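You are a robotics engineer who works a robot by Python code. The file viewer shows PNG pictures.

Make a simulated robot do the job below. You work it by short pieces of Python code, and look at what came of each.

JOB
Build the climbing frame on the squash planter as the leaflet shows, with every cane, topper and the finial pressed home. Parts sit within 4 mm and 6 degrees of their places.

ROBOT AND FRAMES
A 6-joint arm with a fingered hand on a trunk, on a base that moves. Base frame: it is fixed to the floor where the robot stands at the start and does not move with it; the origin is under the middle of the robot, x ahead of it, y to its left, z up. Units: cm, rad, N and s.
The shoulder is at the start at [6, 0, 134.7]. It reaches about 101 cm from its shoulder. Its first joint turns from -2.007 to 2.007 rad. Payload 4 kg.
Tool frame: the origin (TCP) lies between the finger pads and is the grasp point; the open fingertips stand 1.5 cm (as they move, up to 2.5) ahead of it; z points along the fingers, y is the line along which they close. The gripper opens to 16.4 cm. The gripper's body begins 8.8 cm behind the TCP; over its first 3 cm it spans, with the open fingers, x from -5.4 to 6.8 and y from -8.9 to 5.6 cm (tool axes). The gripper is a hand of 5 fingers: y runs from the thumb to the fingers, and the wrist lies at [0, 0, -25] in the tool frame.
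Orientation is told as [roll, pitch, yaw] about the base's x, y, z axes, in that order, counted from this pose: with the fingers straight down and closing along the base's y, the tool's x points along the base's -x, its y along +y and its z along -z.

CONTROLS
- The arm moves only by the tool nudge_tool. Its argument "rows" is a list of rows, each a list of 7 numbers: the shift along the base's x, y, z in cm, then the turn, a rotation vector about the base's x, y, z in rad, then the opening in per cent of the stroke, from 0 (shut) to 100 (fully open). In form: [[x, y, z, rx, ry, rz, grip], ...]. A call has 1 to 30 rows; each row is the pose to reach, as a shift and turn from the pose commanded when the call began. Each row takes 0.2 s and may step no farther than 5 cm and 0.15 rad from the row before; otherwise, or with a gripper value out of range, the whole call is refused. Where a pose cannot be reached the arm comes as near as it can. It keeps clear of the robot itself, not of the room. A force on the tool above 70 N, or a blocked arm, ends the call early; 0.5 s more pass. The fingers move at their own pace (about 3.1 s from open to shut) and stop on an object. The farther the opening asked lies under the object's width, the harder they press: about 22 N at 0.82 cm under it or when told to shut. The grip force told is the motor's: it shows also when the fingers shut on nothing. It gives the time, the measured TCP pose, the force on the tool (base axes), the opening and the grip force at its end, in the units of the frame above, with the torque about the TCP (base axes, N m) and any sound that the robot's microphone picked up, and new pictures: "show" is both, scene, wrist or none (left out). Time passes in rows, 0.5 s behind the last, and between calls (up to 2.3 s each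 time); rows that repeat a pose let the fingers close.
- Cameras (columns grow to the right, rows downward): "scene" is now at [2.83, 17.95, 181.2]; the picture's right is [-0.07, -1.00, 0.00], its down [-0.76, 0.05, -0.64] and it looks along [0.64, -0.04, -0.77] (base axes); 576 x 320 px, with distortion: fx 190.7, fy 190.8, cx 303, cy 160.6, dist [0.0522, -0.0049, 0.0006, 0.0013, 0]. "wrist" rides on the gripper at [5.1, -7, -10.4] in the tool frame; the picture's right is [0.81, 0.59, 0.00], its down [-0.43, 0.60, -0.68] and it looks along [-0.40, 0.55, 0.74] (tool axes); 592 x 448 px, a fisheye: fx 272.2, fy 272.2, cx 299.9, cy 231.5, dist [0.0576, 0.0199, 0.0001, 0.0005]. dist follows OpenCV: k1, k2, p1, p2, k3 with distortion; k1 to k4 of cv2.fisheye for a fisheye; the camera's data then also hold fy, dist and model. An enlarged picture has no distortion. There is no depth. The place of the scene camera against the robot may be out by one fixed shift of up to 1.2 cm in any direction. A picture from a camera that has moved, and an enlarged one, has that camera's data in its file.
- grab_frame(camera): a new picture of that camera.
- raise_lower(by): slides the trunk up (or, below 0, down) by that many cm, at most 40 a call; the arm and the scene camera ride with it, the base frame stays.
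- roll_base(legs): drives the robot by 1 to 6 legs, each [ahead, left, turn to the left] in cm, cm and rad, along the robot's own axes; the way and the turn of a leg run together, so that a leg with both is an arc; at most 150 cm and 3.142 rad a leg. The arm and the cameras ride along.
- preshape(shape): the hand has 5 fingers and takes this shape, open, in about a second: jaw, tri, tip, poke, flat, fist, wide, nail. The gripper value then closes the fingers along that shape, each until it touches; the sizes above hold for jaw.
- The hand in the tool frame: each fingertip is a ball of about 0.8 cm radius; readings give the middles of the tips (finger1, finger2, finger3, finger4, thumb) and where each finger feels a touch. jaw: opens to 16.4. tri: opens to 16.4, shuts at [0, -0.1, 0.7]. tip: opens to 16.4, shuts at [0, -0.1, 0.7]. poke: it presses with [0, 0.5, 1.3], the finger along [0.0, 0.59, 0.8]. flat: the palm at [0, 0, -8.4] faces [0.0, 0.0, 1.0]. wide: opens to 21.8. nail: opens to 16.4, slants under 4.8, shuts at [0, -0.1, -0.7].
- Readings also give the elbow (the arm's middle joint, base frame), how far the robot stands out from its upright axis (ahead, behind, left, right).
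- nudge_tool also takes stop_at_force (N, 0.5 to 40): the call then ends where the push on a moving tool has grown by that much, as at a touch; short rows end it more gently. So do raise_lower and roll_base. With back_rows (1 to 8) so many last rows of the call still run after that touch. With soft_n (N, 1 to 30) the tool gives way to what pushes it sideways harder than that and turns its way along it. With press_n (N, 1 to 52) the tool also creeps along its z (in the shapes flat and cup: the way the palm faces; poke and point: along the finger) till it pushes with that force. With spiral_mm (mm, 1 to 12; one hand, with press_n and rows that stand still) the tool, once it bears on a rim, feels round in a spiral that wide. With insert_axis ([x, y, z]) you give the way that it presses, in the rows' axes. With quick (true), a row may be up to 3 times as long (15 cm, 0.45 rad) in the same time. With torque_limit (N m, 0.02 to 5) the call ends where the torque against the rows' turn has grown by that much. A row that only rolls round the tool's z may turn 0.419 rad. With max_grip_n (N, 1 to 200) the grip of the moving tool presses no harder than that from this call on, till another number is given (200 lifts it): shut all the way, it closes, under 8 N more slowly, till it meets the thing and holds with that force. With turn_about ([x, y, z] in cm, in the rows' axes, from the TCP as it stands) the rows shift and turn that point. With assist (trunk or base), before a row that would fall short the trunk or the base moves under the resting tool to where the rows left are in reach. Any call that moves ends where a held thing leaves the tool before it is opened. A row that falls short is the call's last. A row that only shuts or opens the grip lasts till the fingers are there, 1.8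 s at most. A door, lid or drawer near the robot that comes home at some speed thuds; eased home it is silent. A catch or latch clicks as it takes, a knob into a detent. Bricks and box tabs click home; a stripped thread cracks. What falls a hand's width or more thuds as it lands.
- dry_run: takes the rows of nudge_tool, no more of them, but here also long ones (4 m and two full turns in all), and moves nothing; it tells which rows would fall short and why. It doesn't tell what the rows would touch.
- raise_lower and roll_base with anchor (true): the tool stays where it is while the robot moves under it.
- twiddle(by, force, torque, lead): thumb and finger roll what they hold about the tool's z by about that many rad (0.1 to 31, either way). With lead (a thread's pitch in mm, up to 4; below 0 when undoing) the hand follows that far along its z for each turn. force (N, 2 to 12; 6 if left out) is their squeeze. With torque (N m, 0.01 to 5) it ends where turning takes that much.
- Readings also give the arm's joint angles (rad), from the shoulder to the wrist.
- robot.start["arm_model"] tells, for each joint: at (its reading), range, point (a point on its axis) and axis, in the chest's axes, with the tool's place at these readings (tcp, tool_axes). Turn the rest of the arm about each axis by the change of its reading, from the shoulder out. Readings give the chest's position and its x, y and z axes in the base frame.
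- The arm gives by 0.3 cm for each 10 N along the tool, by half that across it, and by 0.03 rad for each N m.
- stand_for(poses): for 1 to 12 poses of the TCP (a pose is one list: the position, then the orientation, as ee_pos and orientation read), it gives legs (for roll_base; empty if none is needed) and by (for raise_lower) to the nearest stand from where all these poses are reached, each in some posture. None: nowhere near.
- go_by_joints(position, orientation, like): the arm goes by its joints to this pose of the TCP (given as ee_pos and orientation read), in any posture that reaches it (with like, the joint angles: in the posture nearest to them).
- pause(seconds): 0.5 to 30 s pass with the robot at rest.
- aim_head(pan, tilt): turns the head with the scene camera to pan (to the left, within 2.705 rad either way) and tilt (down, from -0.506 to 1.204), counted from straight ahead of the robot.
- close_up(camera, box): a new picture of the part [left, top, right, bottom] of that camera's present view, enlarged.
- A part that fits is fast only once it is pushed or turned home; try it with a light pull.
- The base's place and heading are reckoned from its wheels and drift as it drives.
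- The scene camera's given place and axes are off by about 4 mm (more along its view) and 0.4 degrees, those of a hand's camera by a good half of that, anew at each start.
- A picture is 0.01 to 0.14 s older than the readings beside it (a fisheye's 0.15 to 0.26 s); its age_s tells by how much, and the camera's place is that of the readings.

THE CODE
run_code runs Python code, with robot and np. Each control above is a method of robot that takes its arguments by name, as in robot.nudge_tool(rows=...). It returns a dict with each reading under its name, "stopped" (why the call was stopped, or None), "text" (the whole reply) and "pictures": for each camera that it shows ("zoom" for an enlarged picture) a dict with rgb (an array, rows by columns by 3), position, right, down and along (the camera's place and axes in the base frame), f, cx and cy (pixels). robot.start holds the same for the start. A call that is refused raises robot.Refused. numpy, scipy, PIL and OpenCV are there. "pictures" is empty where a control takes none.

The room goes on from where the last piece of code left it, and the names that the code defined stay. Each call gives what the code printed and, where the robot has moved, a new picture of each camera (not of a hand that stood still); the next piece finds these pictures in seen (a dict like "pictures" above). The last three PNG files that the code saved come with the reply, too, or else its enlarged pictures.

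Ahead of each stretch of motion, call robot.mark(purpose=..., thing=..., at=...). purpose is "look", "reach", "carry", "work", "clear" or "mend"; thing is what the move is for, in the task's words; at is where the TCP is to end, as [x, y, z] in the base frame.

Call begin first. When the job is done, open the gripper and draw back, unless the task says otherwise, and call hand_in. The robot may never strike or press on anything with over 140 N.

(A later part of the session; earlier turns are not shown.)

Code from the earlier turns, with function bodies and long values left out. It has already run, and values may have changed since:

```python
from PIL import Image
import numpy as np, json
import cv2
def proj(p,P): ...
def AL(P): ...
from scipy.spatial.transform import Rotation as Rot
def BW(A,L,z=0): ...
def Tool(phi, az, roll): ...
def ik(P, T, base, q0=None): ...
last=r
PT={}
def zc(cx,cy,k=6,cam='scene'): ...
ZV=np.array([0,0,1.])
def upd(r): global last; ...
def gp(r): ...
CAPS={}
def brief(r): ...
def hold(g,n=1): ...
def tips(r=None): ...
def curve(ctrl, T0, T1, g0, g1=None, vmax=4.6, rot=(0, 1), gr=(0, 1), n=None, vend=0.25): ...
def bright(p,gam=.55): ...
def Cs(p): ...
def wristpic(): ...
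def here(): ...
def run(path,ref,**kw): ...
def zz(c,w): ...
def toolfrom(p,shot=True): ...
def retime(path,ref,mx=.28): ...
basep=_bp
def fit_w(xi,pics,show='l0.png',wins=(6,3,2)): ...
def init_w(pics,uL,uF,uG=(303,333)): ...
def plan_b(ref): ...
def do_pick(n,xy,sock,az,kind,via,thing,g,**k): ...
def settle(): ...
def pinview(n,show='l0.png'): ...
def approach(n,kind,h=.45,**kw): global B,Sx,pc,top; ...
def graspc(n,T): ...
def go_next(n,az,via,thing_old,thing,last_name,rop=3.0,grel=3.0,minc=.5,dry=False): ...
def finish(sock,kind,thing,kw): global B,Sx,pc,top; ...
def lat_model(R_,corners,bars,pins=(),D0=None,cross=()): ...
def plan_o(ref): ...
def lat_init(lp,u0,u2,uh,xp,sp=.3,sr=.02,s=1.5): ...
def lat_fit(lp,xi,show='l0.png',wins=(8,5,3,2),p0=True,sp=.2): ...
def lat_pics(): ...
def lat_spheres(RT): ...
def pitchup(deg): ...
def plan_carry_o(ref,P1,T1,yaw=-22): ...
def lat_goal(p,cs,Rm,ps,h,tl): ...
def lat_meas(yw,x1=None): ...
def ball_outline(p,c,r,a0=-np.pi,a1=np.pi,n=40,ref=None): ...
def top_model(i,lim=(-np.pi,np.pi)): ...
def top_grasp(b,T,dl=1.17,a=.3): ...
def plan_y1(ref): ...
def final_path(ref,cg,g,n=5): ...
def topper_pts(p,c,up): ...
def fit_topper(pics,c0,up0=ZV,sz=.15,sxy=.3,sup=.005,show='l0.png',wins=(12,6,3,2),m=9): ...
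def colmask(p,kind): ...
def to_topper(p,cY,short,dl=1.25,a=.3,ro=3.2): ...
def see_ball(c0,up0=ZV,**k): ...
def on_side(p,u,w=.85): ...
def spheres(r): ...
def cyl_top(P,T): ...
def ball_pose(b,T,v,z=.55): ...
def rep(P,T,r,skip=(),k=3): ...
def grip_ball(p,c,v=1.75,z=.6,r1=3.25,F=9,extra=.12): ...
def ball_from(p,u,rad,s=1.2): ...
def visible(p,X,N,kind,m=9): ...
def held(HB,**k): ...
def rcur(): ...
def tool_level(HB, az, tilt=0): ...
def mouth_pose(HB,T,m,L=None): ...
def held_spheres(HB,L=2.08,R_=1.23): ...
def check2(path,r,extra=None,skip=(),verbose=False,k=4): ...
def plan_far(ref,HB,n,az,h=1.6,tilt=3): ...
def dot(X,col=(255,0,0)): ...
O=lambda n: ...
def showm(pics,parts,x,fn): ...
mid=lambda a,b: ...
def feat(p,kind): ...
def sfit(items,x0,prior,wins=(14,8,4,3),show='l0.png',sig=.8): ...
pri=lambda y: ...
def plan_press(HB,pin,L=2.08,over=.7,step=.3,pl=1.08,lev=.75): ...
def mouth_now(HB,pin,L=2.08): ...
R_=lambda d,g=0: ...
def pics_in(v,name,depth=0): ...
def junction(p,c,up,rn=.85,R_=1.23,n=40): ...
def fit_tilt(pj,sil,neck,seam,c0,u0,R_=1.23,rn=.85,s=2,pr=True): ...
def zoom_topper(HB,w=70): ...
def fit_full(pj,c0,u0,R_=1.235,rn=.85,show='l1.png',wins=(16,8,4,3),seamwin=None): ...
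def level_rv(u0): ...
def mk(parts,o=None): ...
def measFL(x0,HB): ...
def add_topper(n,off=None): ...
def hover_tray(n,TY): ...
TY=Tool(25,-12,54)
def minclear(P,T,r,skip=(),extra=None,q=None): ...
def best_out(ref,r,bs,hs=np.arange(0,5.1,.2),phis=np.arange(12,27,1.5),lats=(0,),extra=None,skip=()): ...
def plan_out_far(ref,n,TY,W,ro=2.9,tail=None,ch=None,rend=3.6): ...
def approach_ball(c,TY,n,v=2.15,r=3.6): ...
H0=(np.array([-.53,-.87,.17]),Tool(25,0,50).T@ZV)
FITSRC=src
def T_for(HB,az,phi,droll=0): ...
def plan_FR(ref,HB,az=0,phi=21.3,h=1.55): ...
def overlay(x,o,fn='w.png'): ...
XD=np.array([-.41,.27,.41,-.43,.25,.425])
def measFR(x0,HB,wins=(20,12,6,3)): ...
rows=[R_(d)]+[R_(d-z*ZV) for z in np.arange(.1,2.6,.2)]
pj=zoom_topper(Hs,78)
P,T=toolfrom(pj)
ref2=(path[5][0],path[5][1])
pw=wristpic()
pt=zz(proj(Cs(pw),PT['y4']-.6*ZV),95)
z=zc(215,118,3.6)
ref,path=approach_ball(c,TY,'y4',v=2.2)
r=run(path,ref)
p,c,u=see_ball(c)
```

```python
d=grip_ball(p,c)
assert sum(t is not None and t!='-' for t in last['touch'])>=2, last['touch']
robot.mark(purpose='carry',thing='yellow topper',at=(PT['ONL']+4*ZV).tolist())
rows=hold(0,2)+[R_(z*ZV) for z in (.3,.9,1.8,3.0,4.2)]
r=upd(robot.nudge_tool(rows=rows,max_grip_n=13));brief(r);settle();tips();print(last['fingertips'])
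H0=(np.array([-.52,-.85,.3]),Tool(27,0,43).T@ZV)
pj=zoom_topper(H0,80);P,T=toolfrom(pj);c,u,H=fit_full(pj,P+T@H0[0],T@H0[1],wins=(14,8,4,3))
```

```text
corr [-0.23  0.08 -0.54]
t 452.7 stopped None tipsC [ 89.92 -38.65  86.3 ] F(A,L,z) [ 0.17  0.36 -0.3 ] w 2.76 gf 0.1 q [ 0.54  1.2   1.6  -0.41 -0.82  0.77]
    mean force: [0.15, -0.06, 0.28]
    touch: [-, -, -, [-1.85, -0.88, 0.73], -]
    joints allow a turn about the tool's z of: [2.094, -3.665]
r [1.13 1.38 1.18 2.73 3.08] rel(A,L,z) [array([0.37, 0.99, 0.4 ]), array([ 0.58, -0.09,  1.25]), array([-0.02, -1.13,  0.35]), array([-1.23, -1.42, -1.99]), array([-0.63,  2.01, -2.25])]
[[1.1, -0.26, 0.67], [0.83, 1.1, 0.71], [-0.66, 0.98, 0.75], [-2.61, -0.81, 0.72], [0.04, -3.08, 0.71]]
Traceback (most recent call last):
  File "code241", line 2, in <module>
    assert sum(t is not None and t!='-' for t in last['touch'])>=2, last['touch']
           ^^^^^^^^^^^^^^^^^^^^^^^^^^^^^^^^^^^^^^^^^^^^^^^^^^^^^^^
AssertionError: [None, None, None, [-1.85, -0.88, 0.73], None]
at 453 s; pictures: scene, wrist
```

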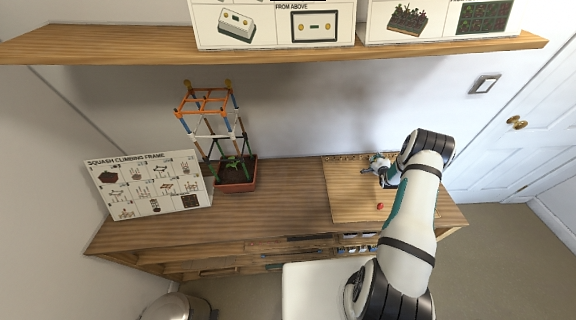

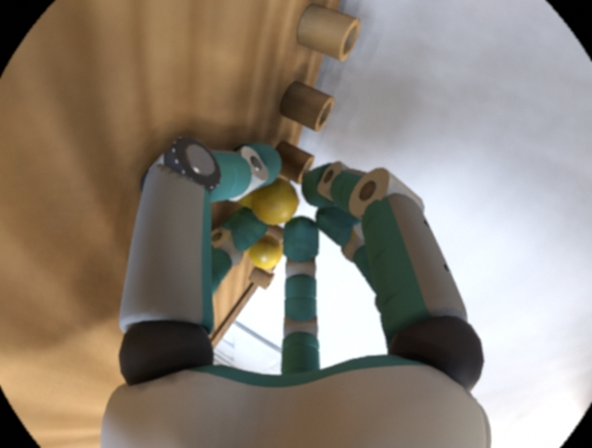

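```python
print(last['text'])
p,c1,u1=see_ball(c,sz=.3,sup=.1)
```

```text
t: 452.7
ee_pos: [97.18, 3.68, 86.59]
orientation: [1.051, 0.559, -1.632]
contact_force: [0.0, 0.4, -0.3]
mean force: [0.15, -0.06, 0.28]
ft_torque: [0.0, -0.03, 0.0]
grip_width: 2.76
gripper_force: 0.1
shape: jaw
fingertips: [[1.1, -0.26, 0.67], [0.83, 1.1, 0.71], [-0.66, 0.98, 0.75], [-2.61, -0.81, 0.72], [0.04, -3.08, 0.71]]
touch: [-, -, -, [-1.85, -0.88, 0.73], -]
joint angles: [0.541, 1.197, 0.0, 1.602, -0.41, -0.819, 0.771]
elbow: [57.69, 0.34, 133.93]
joints allow a turn about the tool's z of: [2.094, -3.665]
trunk travel left (down, up): [-77.6, 21.4]
robot x, y, heading: [18.1, 0.7, 0.445]
stands out: [74.9, 33.8, 30.8, 36.0]
chest position: [18.47, 0.87, 124.82]
chest axes: [[0.9018, 0.4322, -0.0018], [-0.4322, 0.9018, 0.0004], [0.0018, 0.0004, 1.0]]
head pan, tilt: [-0.07, 0.871]
topper seen - start [0.13 0.01 0.01] up [0.08 0.07 0.99] res 0.25 63
ball from centre fw,lf,up [-0.55  0.13 -1.34] in tool [-0.74 -1.26  0.76]
at 453 s; pictures: l0.png
```

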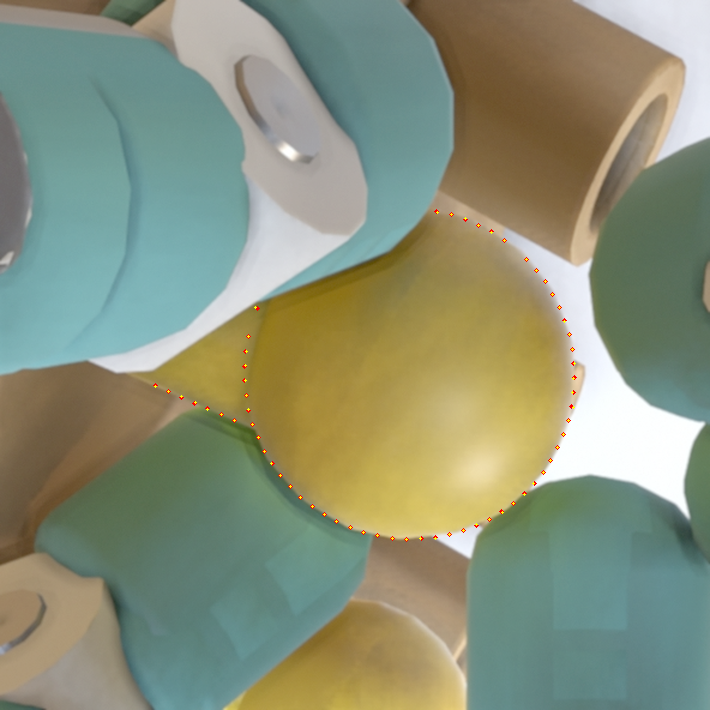

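```python
r=upd(robot.nudge_tool(rows=hold(0,4),max_grip_n=9));brief(r);tips();print(last['fingertips'])
Image.fromarray(bright(zz((275,210),110),.8)['rgb']).save('w0.png')
```

```text
t 453.8 stopped None tipsC [ 89.88 -38.63  86.31] F(A,L,z) [-0.84 -0.37  0.3 ] w 2.53 gf 6.3 q [ 0.54  1.2   1.6  -0.41 -0.82  0.77]
    mean force: [-0.28, -0.11, 1.48]
    touch: [[0.43, -0.16, 0.68], -, [-0.28, 0.23, 0.73], [-1.91, -0.74, 0.55], [-0.31, -2.41, 0.76]]
    joints allow a turn about the tool's z of: [2.094, -3.665]
r [0.77 0.98 0.71 2.48 2.91] rel(A,L,z) [array([0.37, 0.68, 0.14]), array([ 0.39, -0.07,  0.9 ]), array([ 0.01, -0.72,  0.06]), array([-1.16, -1.36, -1.73]), array([-0.72,  1.9 , -2.09])]
[[0.73, -0.26, 0.84], [0.58, 0.79, 0.68], [-0.5, 0.51, 0.82], [-2.4, -0.64, 0.66], [0.01, -2.91, 0.58]]
at 454 s; pictures: scene, wrist, w0.png
```

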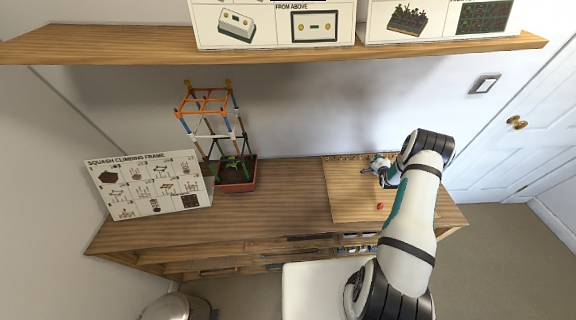

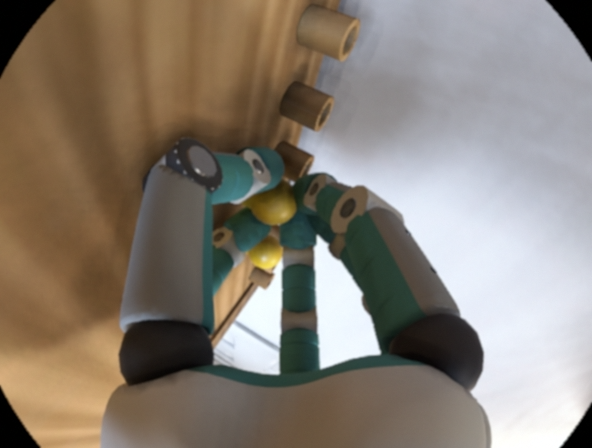

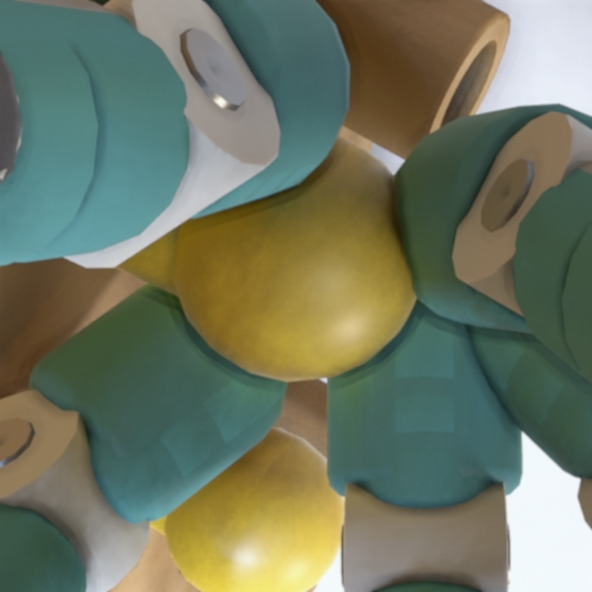

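```python
robot.mark(purpose='carry',thing='yellow topper',at=(PT['ONL']+4*ZV).tolist())
rows=hold(0,2)+[R_(z*ZV) for z in (.2,.6,1.3,2.2,3.2)]
r=upd(robot.nudge_tool(rows=rows,max_grip_n=11));brief(r);settle();tips();print(last['fingertips'],last['gripper_force'])
H0=(np.array([-.74,-1.26,.65]),Tool(25,0,50).T@ZV)
pj=zoom_topper(H0,80);P,T=toolfrom(pj)
try: c,u,H=fit_full(pj,P+T@H0[0],T@H0[1],wins=(18,10,5,3))
except Exception as e: print(e)
```

```text
t 455.7 stopped None tipsC [ 89.83 -38.6   89.5 ] F(A,L,z) [-0.09 -0.18 -0.3 ] w 2.52 gf 7.8 q [ 0.54  1.11  1.66 -0.42 -0.8   0.78]
    touch: [[0.33, -0.13, 0.78], -, [-0.29, 0.19, 0.83], [-1.9, -0.88, 0.49], [-0.23, -2.31, 0.63]]
    joints allow a turn about the tool's z of: [2.094, -3.665]
r [0.77 1.   0.71 2.48 2.82] rel(A,L,z) [array([0.37, 0.68, 0.14]), array([ 0.41, -0.09,  0.9 ]), array([ 0.01, -0.72,  0.06]), array([-1.16, -1.36, -1.73]), array([-0.73,  1.83, -2.03])]
[[0.73, -0.26, 0.84], [0.58, 0.81, 0.7], [-0.5, 0.51, 0.82], [-2.4, -0.64, 0.66], [-0.02, -2.82, 0.56]] 8.2
n {'s': 75, 'n': 10, 'j': 16} res 0.0046 up [0.06 0.1  0.99] H (array([-0.77, -1.27,  0.75]), array([ 0.62,  0.68, -0.39])) level phi 22.9 roll 47.3
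at 456 s; pictures: scene, wrist, w0.png, l1.png
```

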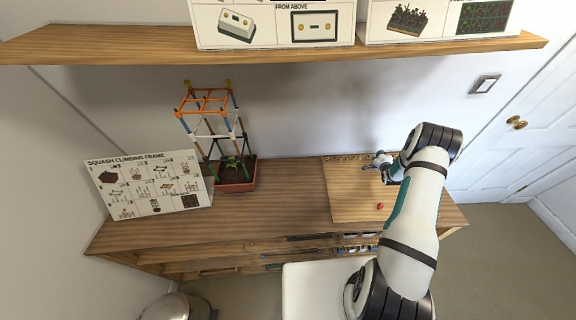

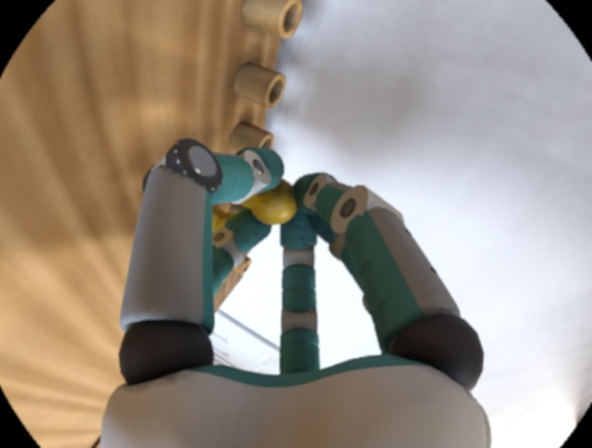

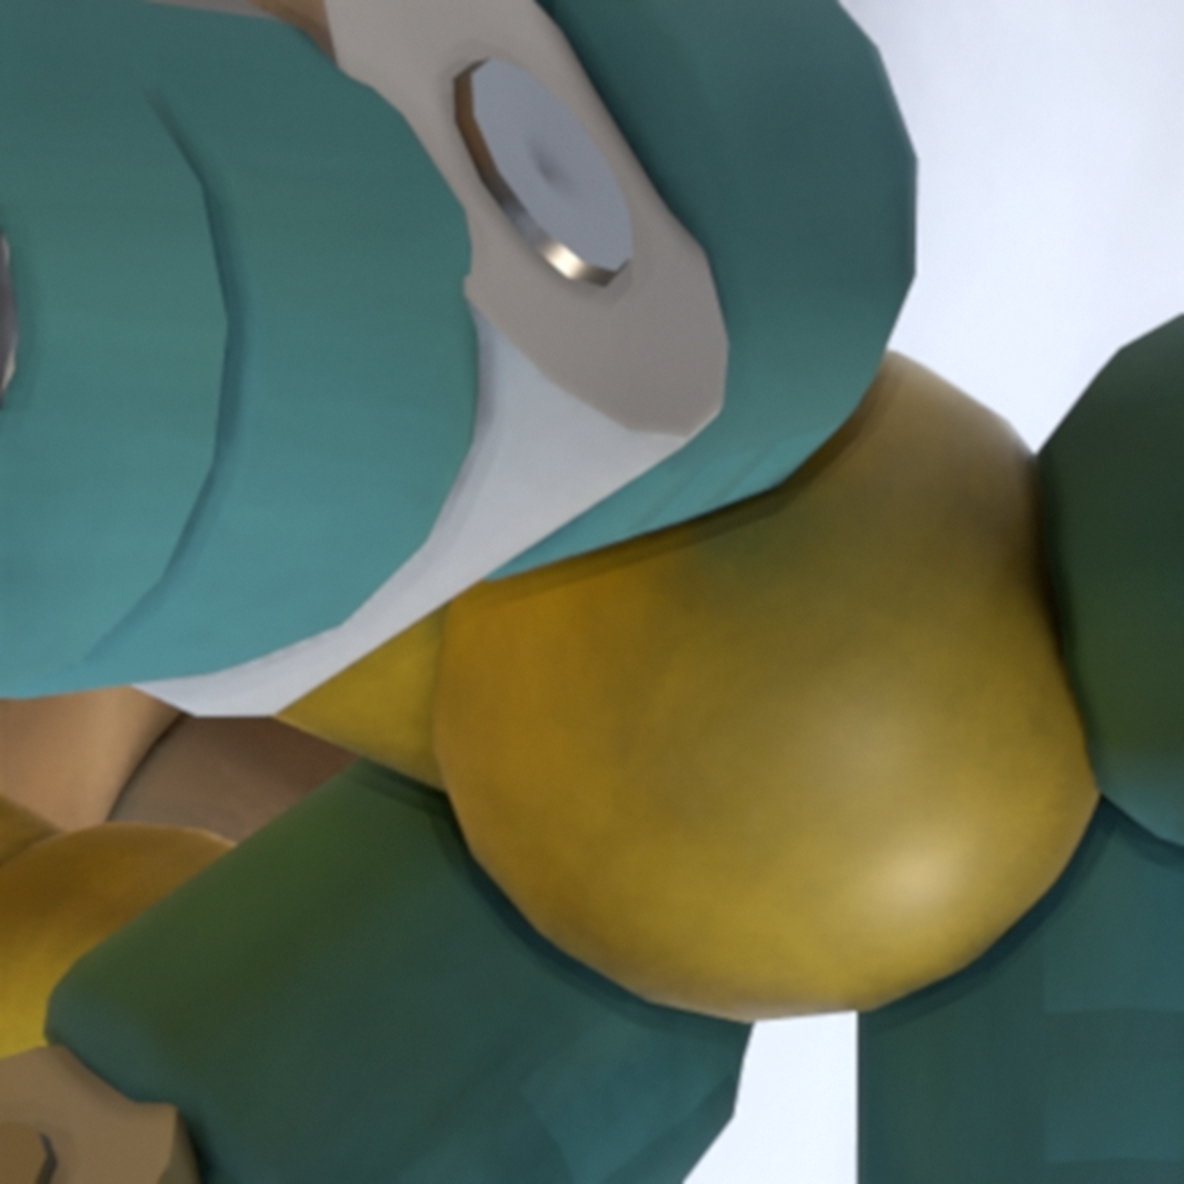

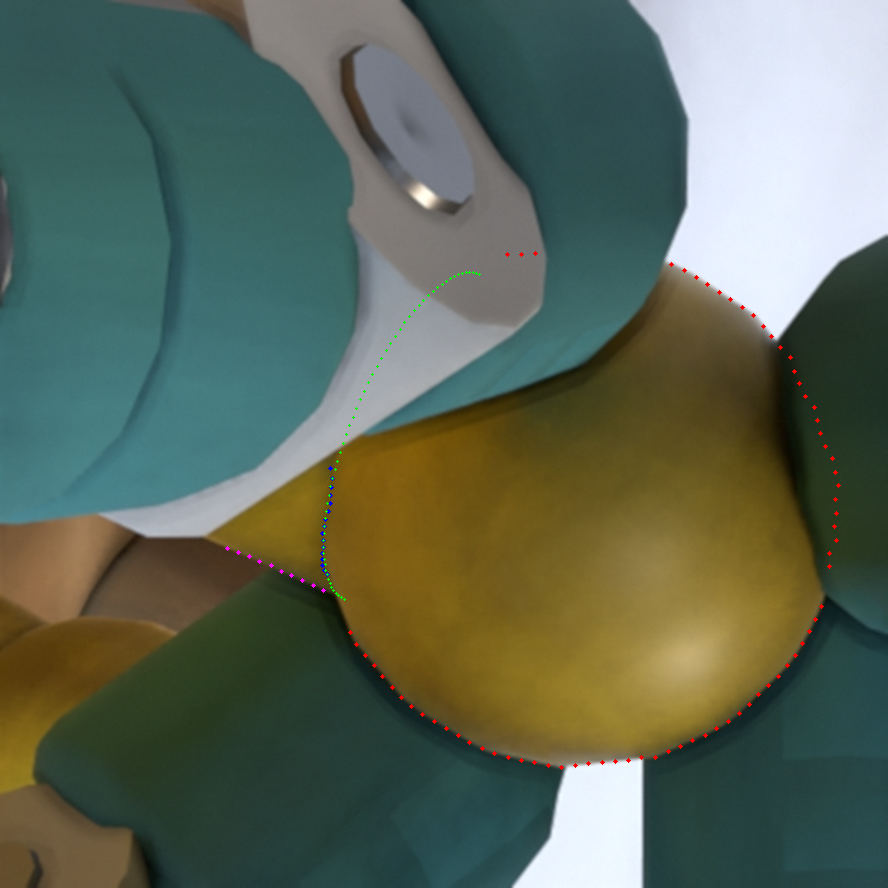

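```python
src=FITSRC.replace("Tm=colmask(pj,'t')","Tm=(I[...,1]-I[...,0])/(I.sum(-1)+1)>.025").replace("&(N@u>-.62)","&(N@u>-.62)&~((n_[:,0]<.2)&(n_[:,1]<0))");exec(src);FITSRC=src
c,u,H=fit_full(pj,P+T@H[0],T@H[1],wins=(8,5,4,3));HB=H
CAPS.pop('y4',None);rc=np.array([np.hypot(*t[:2]) for t in last['fingertips']])
pw=Cs(wristpic());Pw,Tw=toolfrom(pw)
def virtual(P1,T1):
    q=dict(pw);M=T1@Tw.T;q.update(position=P1+M@(pw['position']-Pw),right=M@pw['right'],down=M@pw['down'],along=M@pw['along']);return q
def ov(q):
    img=pw['rgb'].copy()
    parts=[('bar',O(a),O(b),.05,.95,40) for a,b in(('NL','FL'),('FL','FR'),('NL','NR'),('NR','FR'))]+[('x',mid('NL','FL'),mid('NR','FR'),.05,.95,40),('x',mid('NL','NR'),mid('FL','FR'),.05,.95,40)]+[('pin',O(n),0,0,0,0) for n in('NR','NL','FR','FL','C')]+[(.5,PT['W'+n],O(n)-2*ZV,0,1,12) for n in('NR','NL')]
    X,N=mk(parts)(np.r_[np.zeros(6),XD],q);k=((X-q['position'])@q['along'])>.5
    for a in proj(q,X[k]):
        if np.abs(a).max()<5000: cv2.circle(img,tuple(np.round(a).astype(int).tolist()),1,(255,0,0),-1)
    return img
out=[]
for n in('NL','NR'):
    row=[]
    for az in(12,-8,-28):
        T1=tool_level(HB,az);P1=mouth_pose(HB,T1,O(n)+1.4*ZV);q,e=ik(P1,T1,basep(),np.array([-.9,.3,1.6,1.7,-.8,-.7]));print(n,az,q,round(e,2),minclear(P1-1.5*ZV,T1,rc,('Lp'+n,),None,q),minclear(P1-1.5*ZV,T1,3.2,('Lp'+n,),None,q));row.append(ov(virtual(P1,T1)))
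    out.append(np.hstack(row))
Image.fromarray(np.vstack(out)).save('w.png')
```

```text
n {'s': 54, 'n': 10, 'j': 16} res 0.0037 up [0.06 0.1  0.99] H (array([-0.76, -1.28,  0.73]), array([ 0.63,  0.68, -0.39])) level phi 22.8 roll 47.3
NL 12 [-1.    0.43  1.43  1.85 -0.75 -0.83] 0.0 (np.float64(0.50771955658988), 'Lb0') (np.float64(-0.023189558780835007), 'Lb0')
NL -8 [-1.07  0.64  1.1   1.93 -1.17 -0.8 ] 0.0 (np.float64(0.6145112293166295), 'Lb0') (np.float64(0.20250995572064673), 'Lb0')
NL -28 [-1.08  0.82  0.83  1.96 -1.41 -0.76] 2.7 (np.float64(0.7943543168277039), 'Lb0') (np.float64(0.5734642663092635), 'Lb0')
NR 12 [-0.83  0.11  1.85  1.71 -0.57 -0.71] 0.0 (np.float64(0.729639223152283), 'Lb0') (np.float64(0.5506788836141485), 'Lb0')
NR -8 [-0.94  0.27  1.65  1.83 -1.   -0.66] 0.0 (np.float64(0.6331711294605267), 'Lb0') (np.float64(0.3804818957764809), 'Lb0')
NR -28 [-0.98  0.49  1.33  1.94 -1.38 -0.63] 0.0 (np.float64(0.45492204642958983), 'Lb0') (np.float64(0.19660124001194818), 'Lb0')
at 456 s; pictures: l1.png, w.png
```

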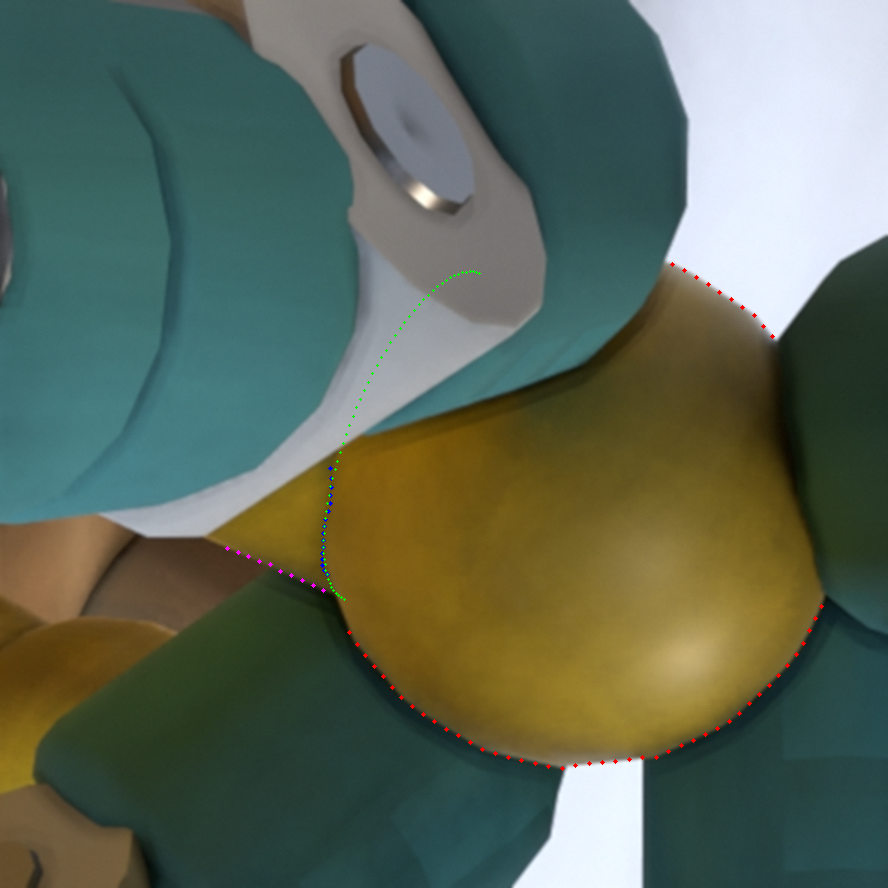

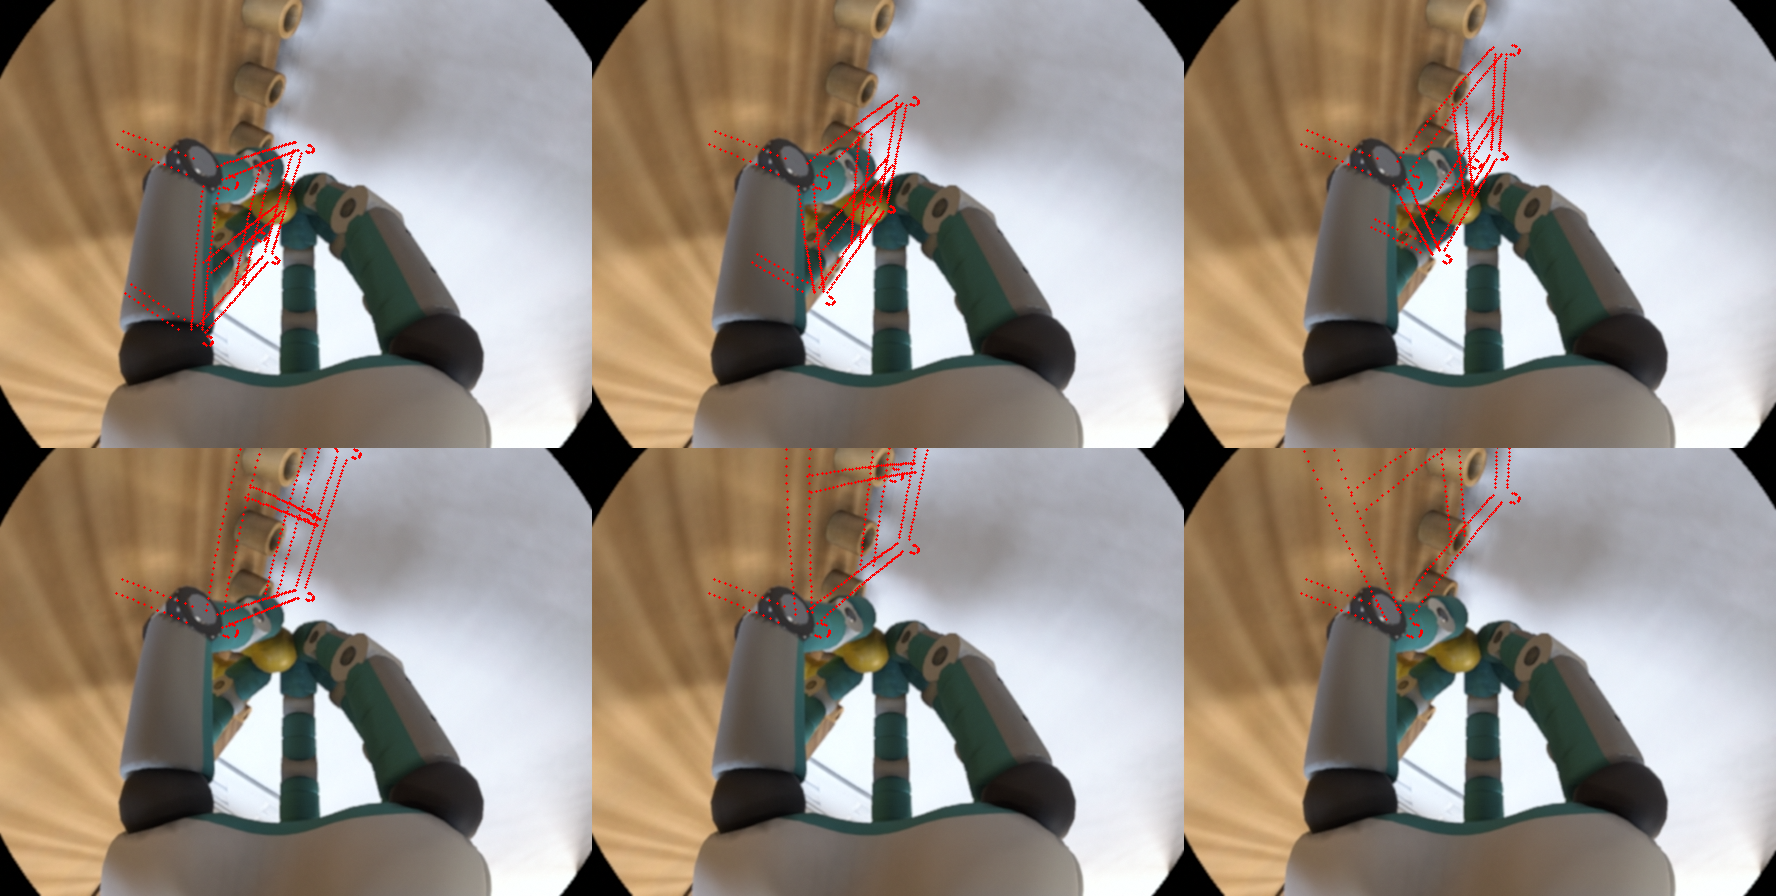

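```python
def plan_near(ref,HB,n,az,h=1.55,L=None):
    P,T=ref;c0=P+.7*T[:,2];T1=tool_level(HB,az);P1=mouth_pose(HB,T1,O(n)+(h-.15)*ZV,L);cg=P1+.7*T1[:,2]
    ctrl=[c0,c0+BW(0,3,5),BW(82,-12,115)]+([BW(76.5,20,136.5),cg+BW(-.8,-9,2.0)] if n=='NL' else [cg+BW(0,-13,-1.5)])+[cg+BW(-.2,-3,.8),cg]
    return retime(curve(ctrl,T,T1,0,vmax=4.8,rot=(.05,.9),vend=.2),ref)
ref=here();path=plan_near(ref,HB,'NL',-12);check2(path,rc,held_spheres(HB),verbose=True)
```

```text
0 [ 89.69 -37.56  90.91] [ 0.52  1.08  1.7  -0.4  -0.79  0.78] [(4.5, 'bench'), (5.2, 'y3'), (7.5, 'wall')]
1 [ 89.39 -35.84  93.05] [ 0.5   1.01  1.77 -0.37 -0.79  0.76] [(6.6, 'bench'), (7.8, 'wall'), (7.9, 'y3')]
2 [ 88.8  -33.39  95.72] [ 0.46  0.92  1.87 -0.31 -0.79  0.74] [(8.4, 'wall'), (9.3, 'bench'), (11.5, 'y3')]
3 [ 87.9  -30.18  98.89] [ 0.4   0.82  1.97 -0.25 -0.79  0.72] [(9.3, 'wall'), (12.4, 'bench'), (16.1, 'y3')]
4 [ 86.89 -26.89 101.94] [ 0.34  0.71  2.07 -0.17 -0.78  0.7 ] [(10.3, 'wall'), (15.5, 'bench'), (18.6, 'shelf')]
5 [ 85.81 -23.55 104.91] [ 0.28  0.6   2.16 -0.09 -0.76  0.68] [(11.4, 'wall'), (18.4, 'bench'), (19.5, 'shelf')]
6 [ 84.74 -20.15 107.81] [ 0.2   0.5   2.24  0.01 -0.73  0.64] [(12.4, 'wall'), (19.7, 'shelf'), (21.3, 'bench')]
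7 [ 83.75 -16.68 110.65] [ 0.12  0.4   2.3   0.13 -0.7   0.59] [(13.4, 'wall'), (20.5, 'shelf'), (24.2, 'bench')]
8 [ 82.82 -13.14 113.43] [ 0.03  0.3   2.34  0.28 -0.65  0.52] [(14.4, 'wall'), (20.6, 'shelf'), (23.6, 'cyl')]
9 [ 81.95  -9.54 116.17] [-0.07  0.21  2.36  0.46 -0.61  0.41] [(15.2, 'wall'), (20.4, 'shelf'), (21.0, 'cyl')]
10 [ 81.15  -5.9  118.85] [-0.17  0.13  2.37  0.67 -0.58  0.26] [(16.0, 'wall'), (18.6, 'cyl'), (19.3, 'shelf')]
11 [ 80.39  -2.21 121.48] [-0.28  0.07  2.35  0.9  -0.58  0.09] [(16.3, 'cyl'), (16.8, 'shelf'), (16.8, 'wall')]
12 [ 79.69   1.52 124.07] [-0.38  0.03  2.32  1.12 -0.6  -0.08] [(14.1, 'cyl'), (14.4, 'shelf'), (17.5, 'wall')]
13 [ 79.03   5.3  126.61] [-0.48  0.01  2.27  1.32 -0.65 -0.23] [(12.1, 'cyl'), (12.2, 'shelf'), (15.1, 'LsNR')]
14 [ 78.41   9.13 129.08] [-0.58  0.    2.2   1.47 -0.71 -0.35] [(10.2, 'cyl'), (10.2, 'shelf'), (11.9, 'LsNR')]
15 [ 77.84  13.04 131.43] [-0.67  0.02  2.12  1.6  -0.78 -0.45] [(8.2, 'cyl'), (8.2, 'shelf'), (9.3, 'LsNR')]
16 [ 77.33  17.04 133.63] [-0.75  0.05  2.03  1.69 -0.86 -0.52] [(6.3, 'shelf'), (6.6, 'cyl'), (8.0, 'LpNR')]
17 [ 76.9   21.16 135.62] [-0.82  0.1   1.92  1.76 -0.93 -0.57] [(4.6, 'shelf'), (5.5, 'cyl'), (6.0, 'LsNR')]
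18 [ 76.61  25.44 137.26] [-0.89  0.16  1.8   1.81 -1.   -0.62] [(3.2, 'LpNR'), (3.2, 'shelf'), (3.3, 'LsNR')]
19 [ 76.55  29.91 138.31] [-0.94  0.25  1.66  1.85 -1.07 -0.65] [(1.6, 'LpNR'), (2.2, 'LsNR'), (2.2, 'shelf')]
20 [ 76.62  34.46 138.99] [-0.99  0.35  1.5   1.89 -1.12 -0.69] [(1.6, 'shelf'), (2.4, 'LpNR'), (2.5, 'Lb0')]
21 [ 76.79  39.04 139.23] [-1.03  0.47  1.33  1.91 -1.18 -0.73] [(1.3, 'shelf'), (2.7, 'Lb0'), (2.7, 'Lc0')]
22 [ 77.1   42.51 138.62] [-1.05  0.57  1.19  1.93 -1.21 -0.76] [(1.8, 'shelf'), (2.1, 'Lb0'), (2.3, 'LpNL')]
23 [ 77.29  44.93 138.04] [-1.07  0.65  1.08  1.94 -1.24 -0.79] [(0.9, 'LpNL'), (1.5, 'Lb0'), (1.6, 'LsNL')]
24 [ 77.39  46.33 137.68] [-1.08  0.7   1.01  1.95 -1.26 -0.81] [(0.0, 'LpNL'), (0.9, 'LsNL'), (1.2, 'Lb0')]
rows 25 max dq 0.23 ik 0.0 [('LpNL', (0.0, 24)), ('LsNL', (0.93, 24)), ('Lb0', (1.16, 24)), ('Lb1', (1.16, 24))]
at 456 s; pictures: none, as the robot has not moved
```

```python
robot.mark(purpose='carry',thing='yellow topper',at=path[-1][0].tolist())
run(path,ref);settle();mouth_now(HB,O('NL'))
pj=zoom_topper(HB,78);P,T=toolfrom(pj);c,u,H=fit_full(pj,P+T@HB[0],T@HB[1],wins=(12,8,4,3))
x0=np.r_[BW(0,0,-.15),0,0,.005,XD];overlay(x0,O('NL'))
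```

```text
t 461.7 stopped None tipsC [ 77.73  46.46 137.71] F(A,L,z) [ 0.3   0.86 -0.6 ] w 2.52 gf 8.0 q [-1.07  0.69  1.01  1.95 -1.25 -0.81]
    touch: [[0.3, -0.23, 0.67], -, [-0.3, 0.26, 0.79], [-1.96, -0.84, 0.67], [-0.32, -2.37, 0.61]]
    joints allow a turn about the tool's z of: [3.84, -2.094]
mouth - pin [0.29 0.39 1.39] up [-0.  0.  1.]
n {'s': 55, 'n': 9, 'j': 12} res 0.0034 up [-0.06  0.02  1.  ] H (array([-0.74, -1.31,  0.75]), array([ 0.61,  0.65, -0.45])) level phi 26.6 roll 46.8
at 462 s; pictures: scene, wrist, w0.png, l1.png, w.png
```

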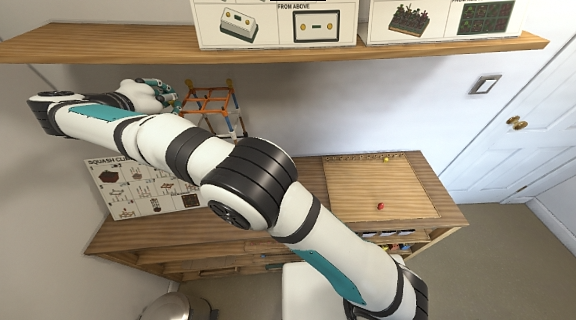

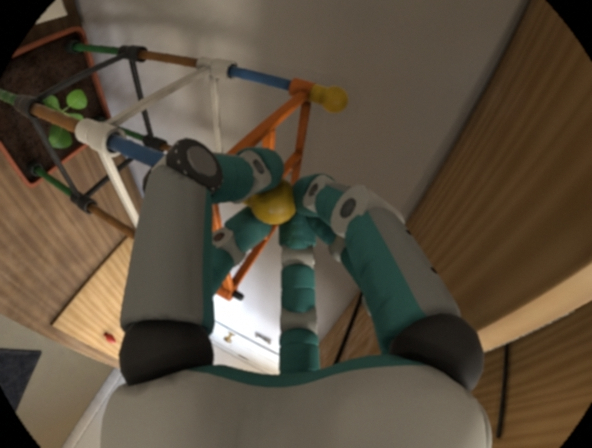

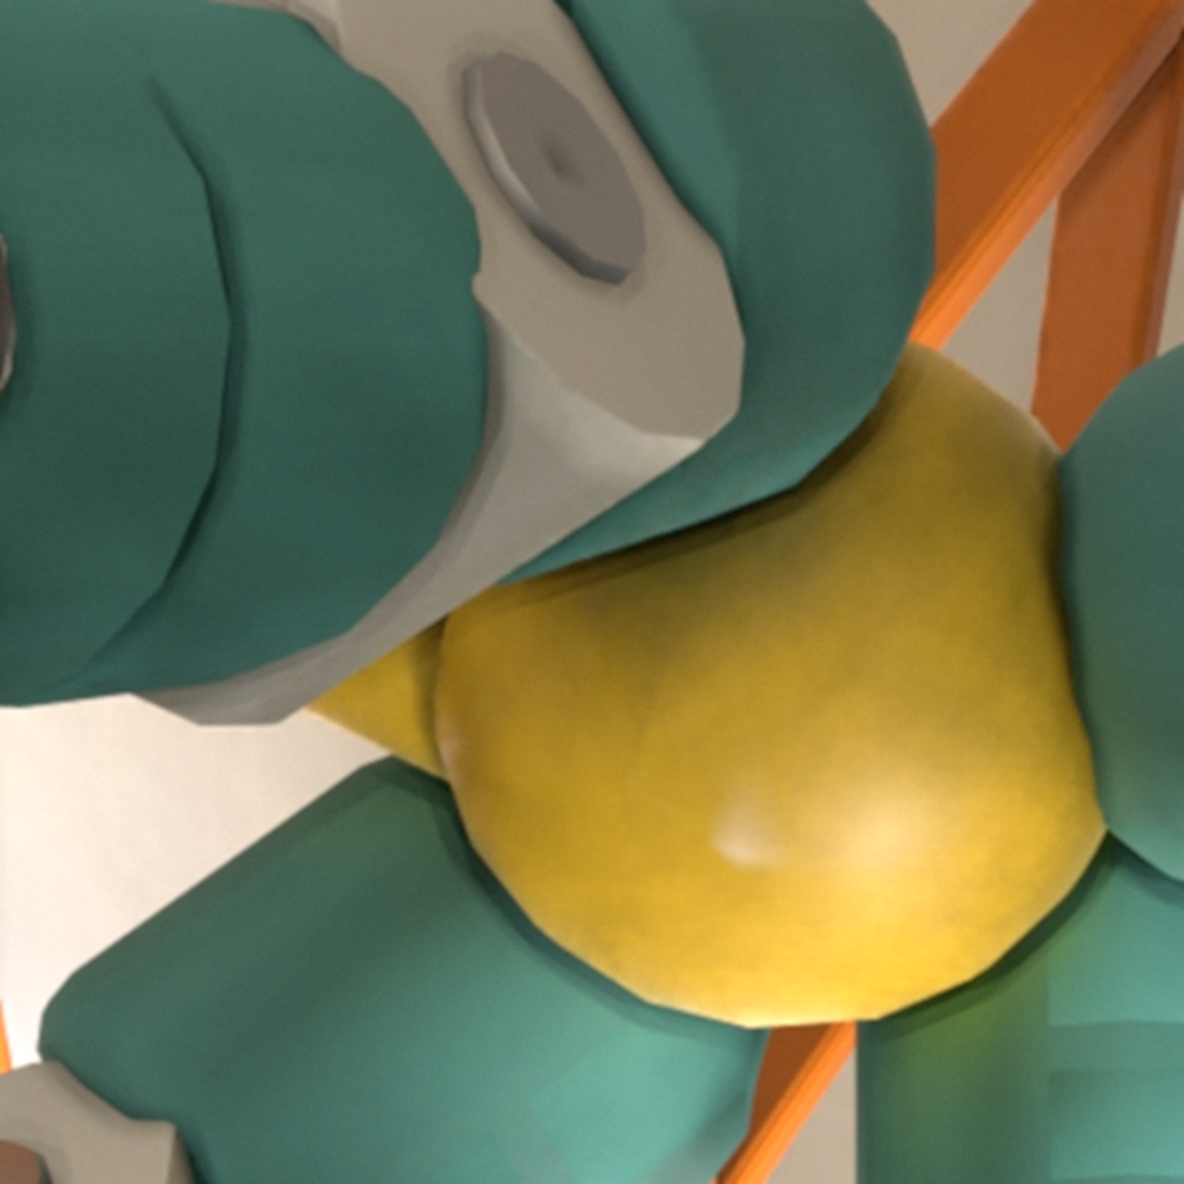

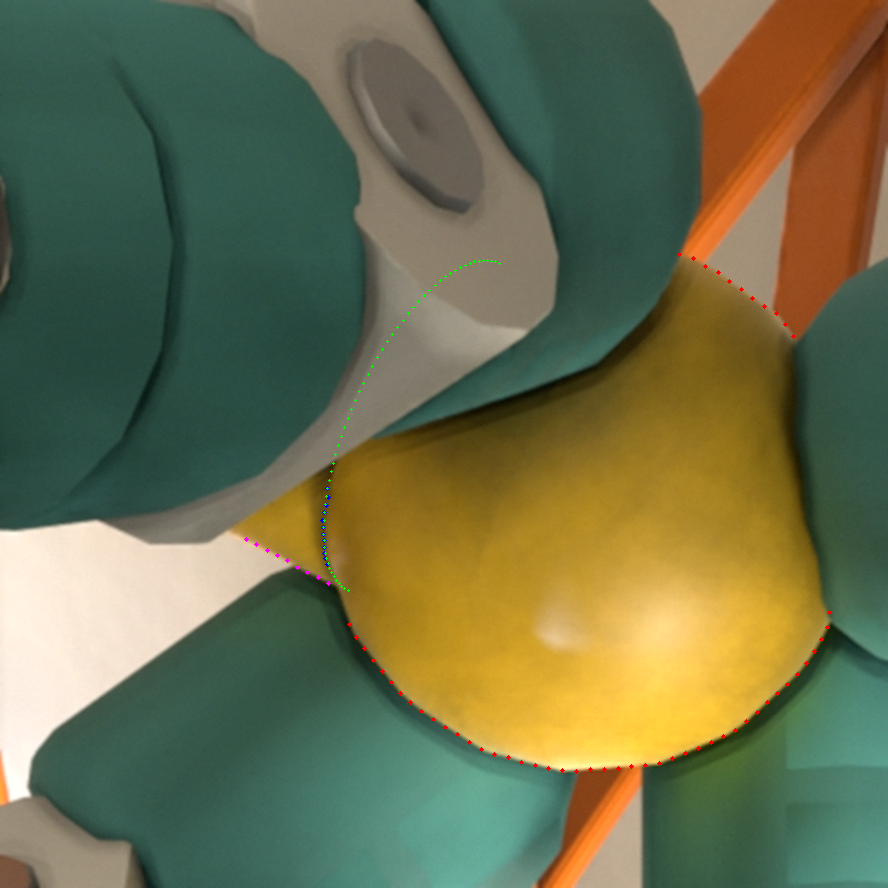

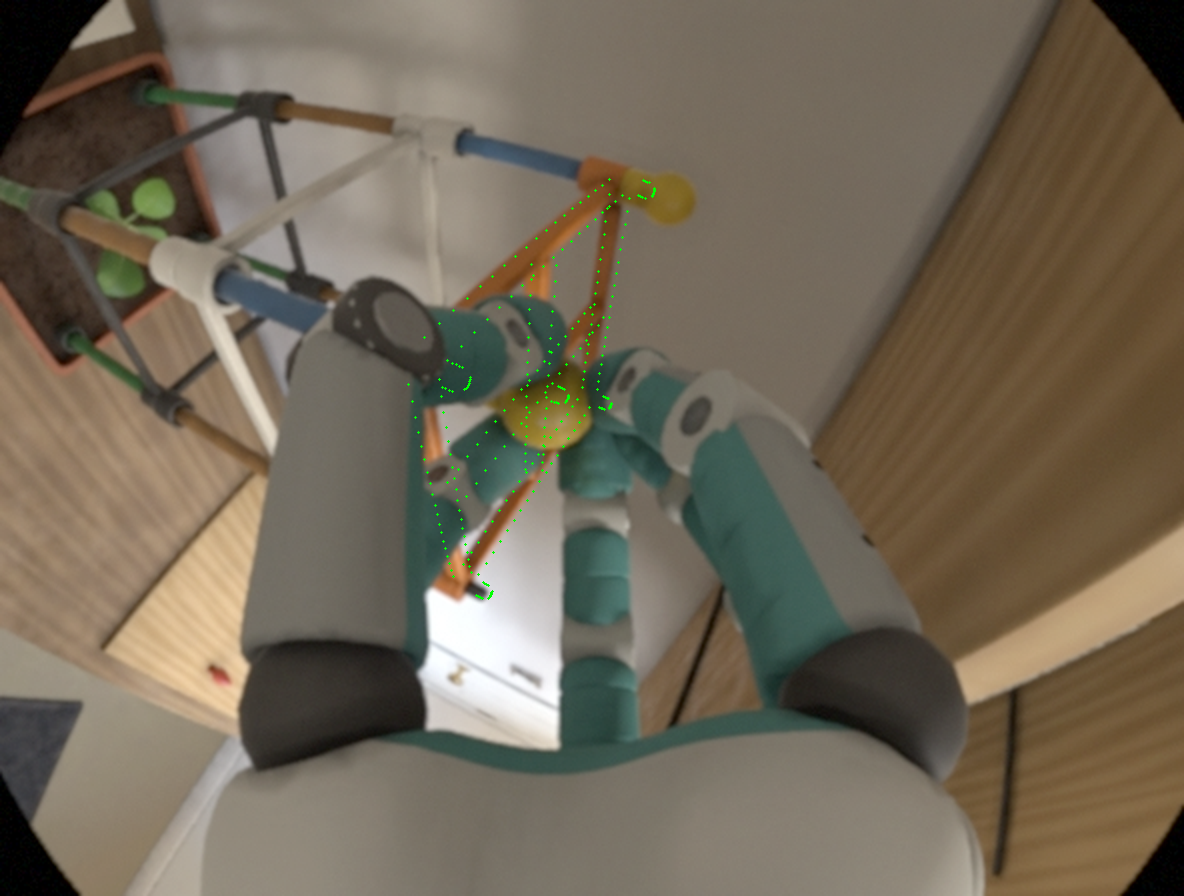

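```python
sc=Cs(robot.grab_frame(camera='scene')['pictures']['scene']);uv=proj(sc,O('NL')+1.5*ZV);print(uv)
zs=Cs(zc(uv[0],uv[1],14));print(zs['f'],zs['rgb'].shape)
Image.fromarray(bright(zs,.75)['rgb']).resize((1728,960),Image.BICUBIC).save('s.png')
```

```text
[175.29 105.99]
2687.2 (320, 576, 3)
at 462 s; pictures: s.png
```

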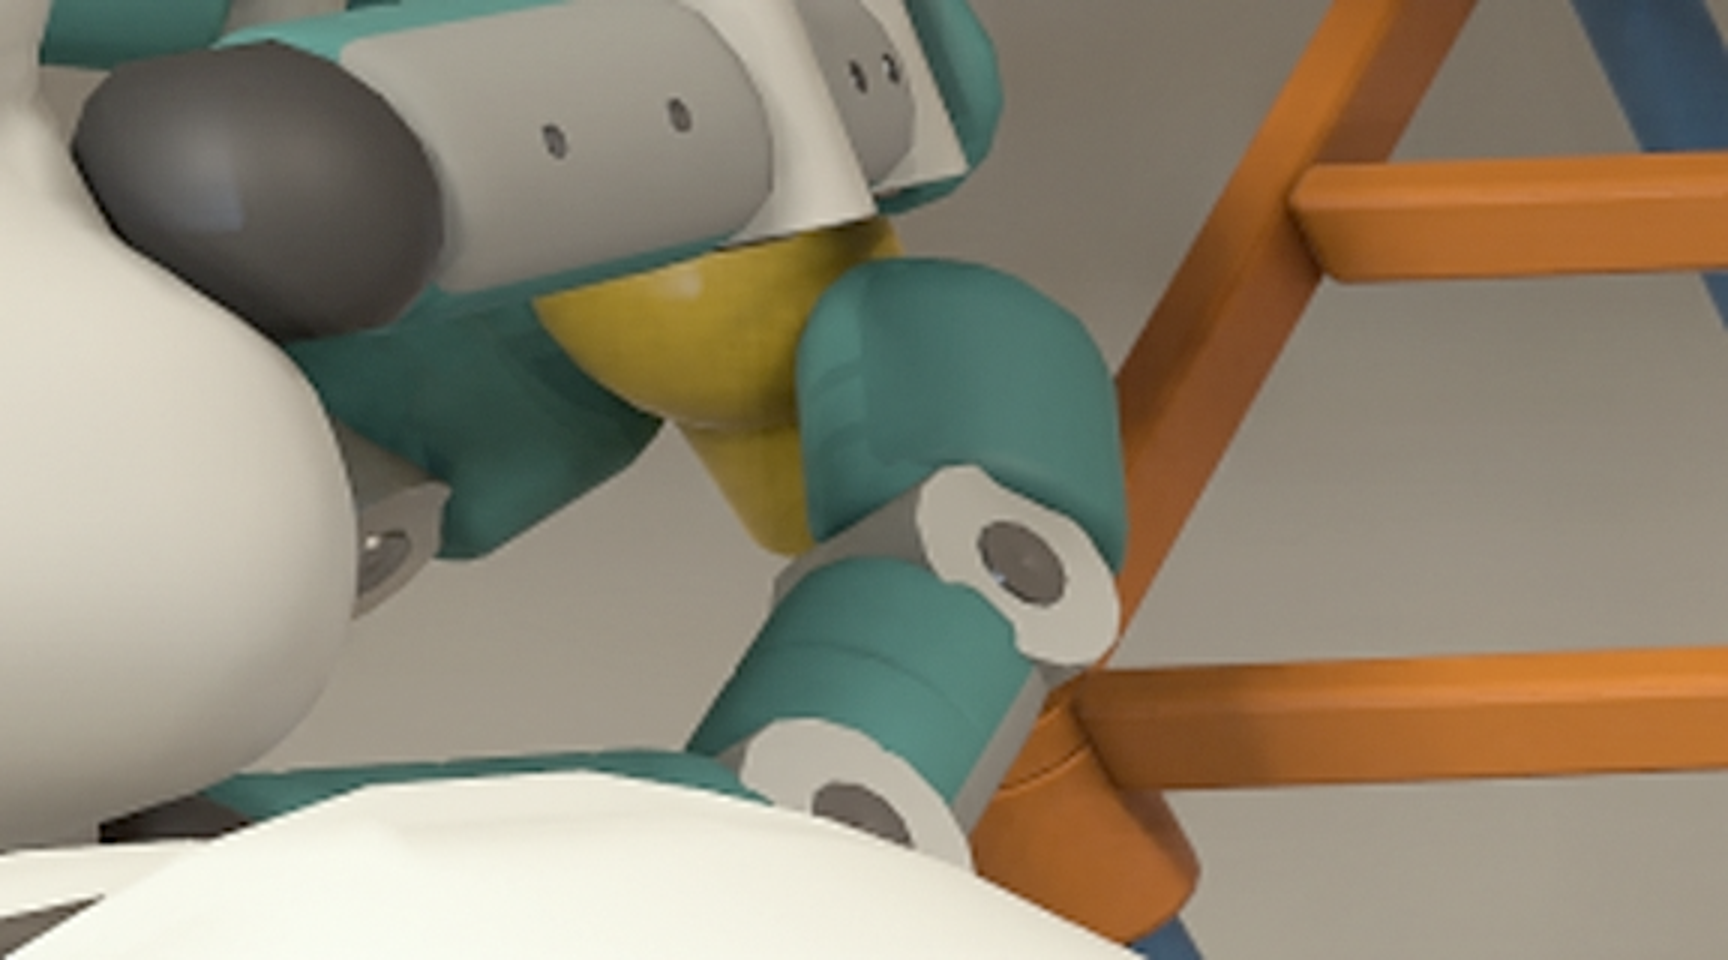

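```python
def to_lat(p,x,o):
    Rm=Rot.from_rotvec(x[3:6]).as_matrix();q=dict(p);q.update(position=o+Rm.T@(p['position']-o-x[:3]),right=Rm.T@p['right'],down=Rm.T@p['down'],along=Rm.T@p['along']);return q
def mkball(o,n):
    def m(x,p):
        Rm=Rot.from_rotvec(x[3:6]).as_matrix();c=o+x[:3]+Rm@(O(n)+2.08*ZV-o);X,N=ball_outline(p,c,1.235,n=36,ref=Rm@ZV);k=N@(Rm@ZV)>-.55;return X[k],N[k]
    return m
_feat=feat
def feat(p,kind):
    if kind=='y':
        im=cv2.GaussianBlur(p['rgb'].astype(np.float32),(0,0),1.2)+3;return np.log(im[...,1])-np.log(im[...,2])
    return _feat(p,kind)
def latNL_w(x0,wins=(24,14,8,4,3),show='l0.png'):
    o=O('NL');zA=zz((290,125),125);zB=zz((243,262),90)
    its=[(zA,mk([('bu',O('NL'),O('FL'),.2,.45,6),('bar',O('NL'),O('FL'),.58,.85,8),('bar',O('FL'),O('FR'),.15,.42,8),('x',mid('NL','FL'),O('C'),.17,.3,3),(.9,O('FL')-2.03*ZV,O('FL'),.0,.5,4)],o),'o'),
         (zB,mk([('bar',O('NR'),O('FR'),.14,.45,10)],o),'o'),(zB,mk([('pin',O('NR'),0,0,0,0)],o),'k')]
    xx,e,sd=sfit(its,x0,lambda y:np.r_[(y[:3]-x0[:3])/.5,y[3:6]/.012,(y[6:]-XD)/.01],wins=wins,show=show);print('wrist',AL(xx[:3]),AL(xx[3:6])*100,round(e,2),sd[:3]);return xx
xw=latNL_w(x0)
def latNL_s(zs,x0,wins=(14,8,4,3),show='l2.png'):
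    o=O('NL');its=[(zs,mk([('bar',O('NL'),O('NR'),.13,.45,14),('bar',O('NL'),O('FL'),.33,.45,5),('bl',O('NL'),O('FL'),.47,.62,5),('x',mid('NL','FL'),O('C'),.15,.6,8)],o),'o')]
    xx,e,sd=sfit(its,x0,lambda y:np.r_[(y[:3]-x0[:3])/.4,(y[3:6]-x0[3:6])/.004,(y[6:]-XD)/.01],wins=wins,show=show);print('scene',AL(xx[:3]),AL(xx[3:6])*100,round(e,2),sd[:3]);return xx
xs=latNL_s(zs,np.r_[0,0,0,0,0,xw[5],XD])
```

```text
wrist [-0.16 -0.01 -0.24] [-0.15  0.41  0.27] 0.25 [0.02 0.03 0.02]
scene [-0.33 -0.1  -0.2 ] [-0.06 -0.24  0.54] 0.24 [0.15 0.23 0.16]
at 462 s; pictures: l0.png, l2.png
```

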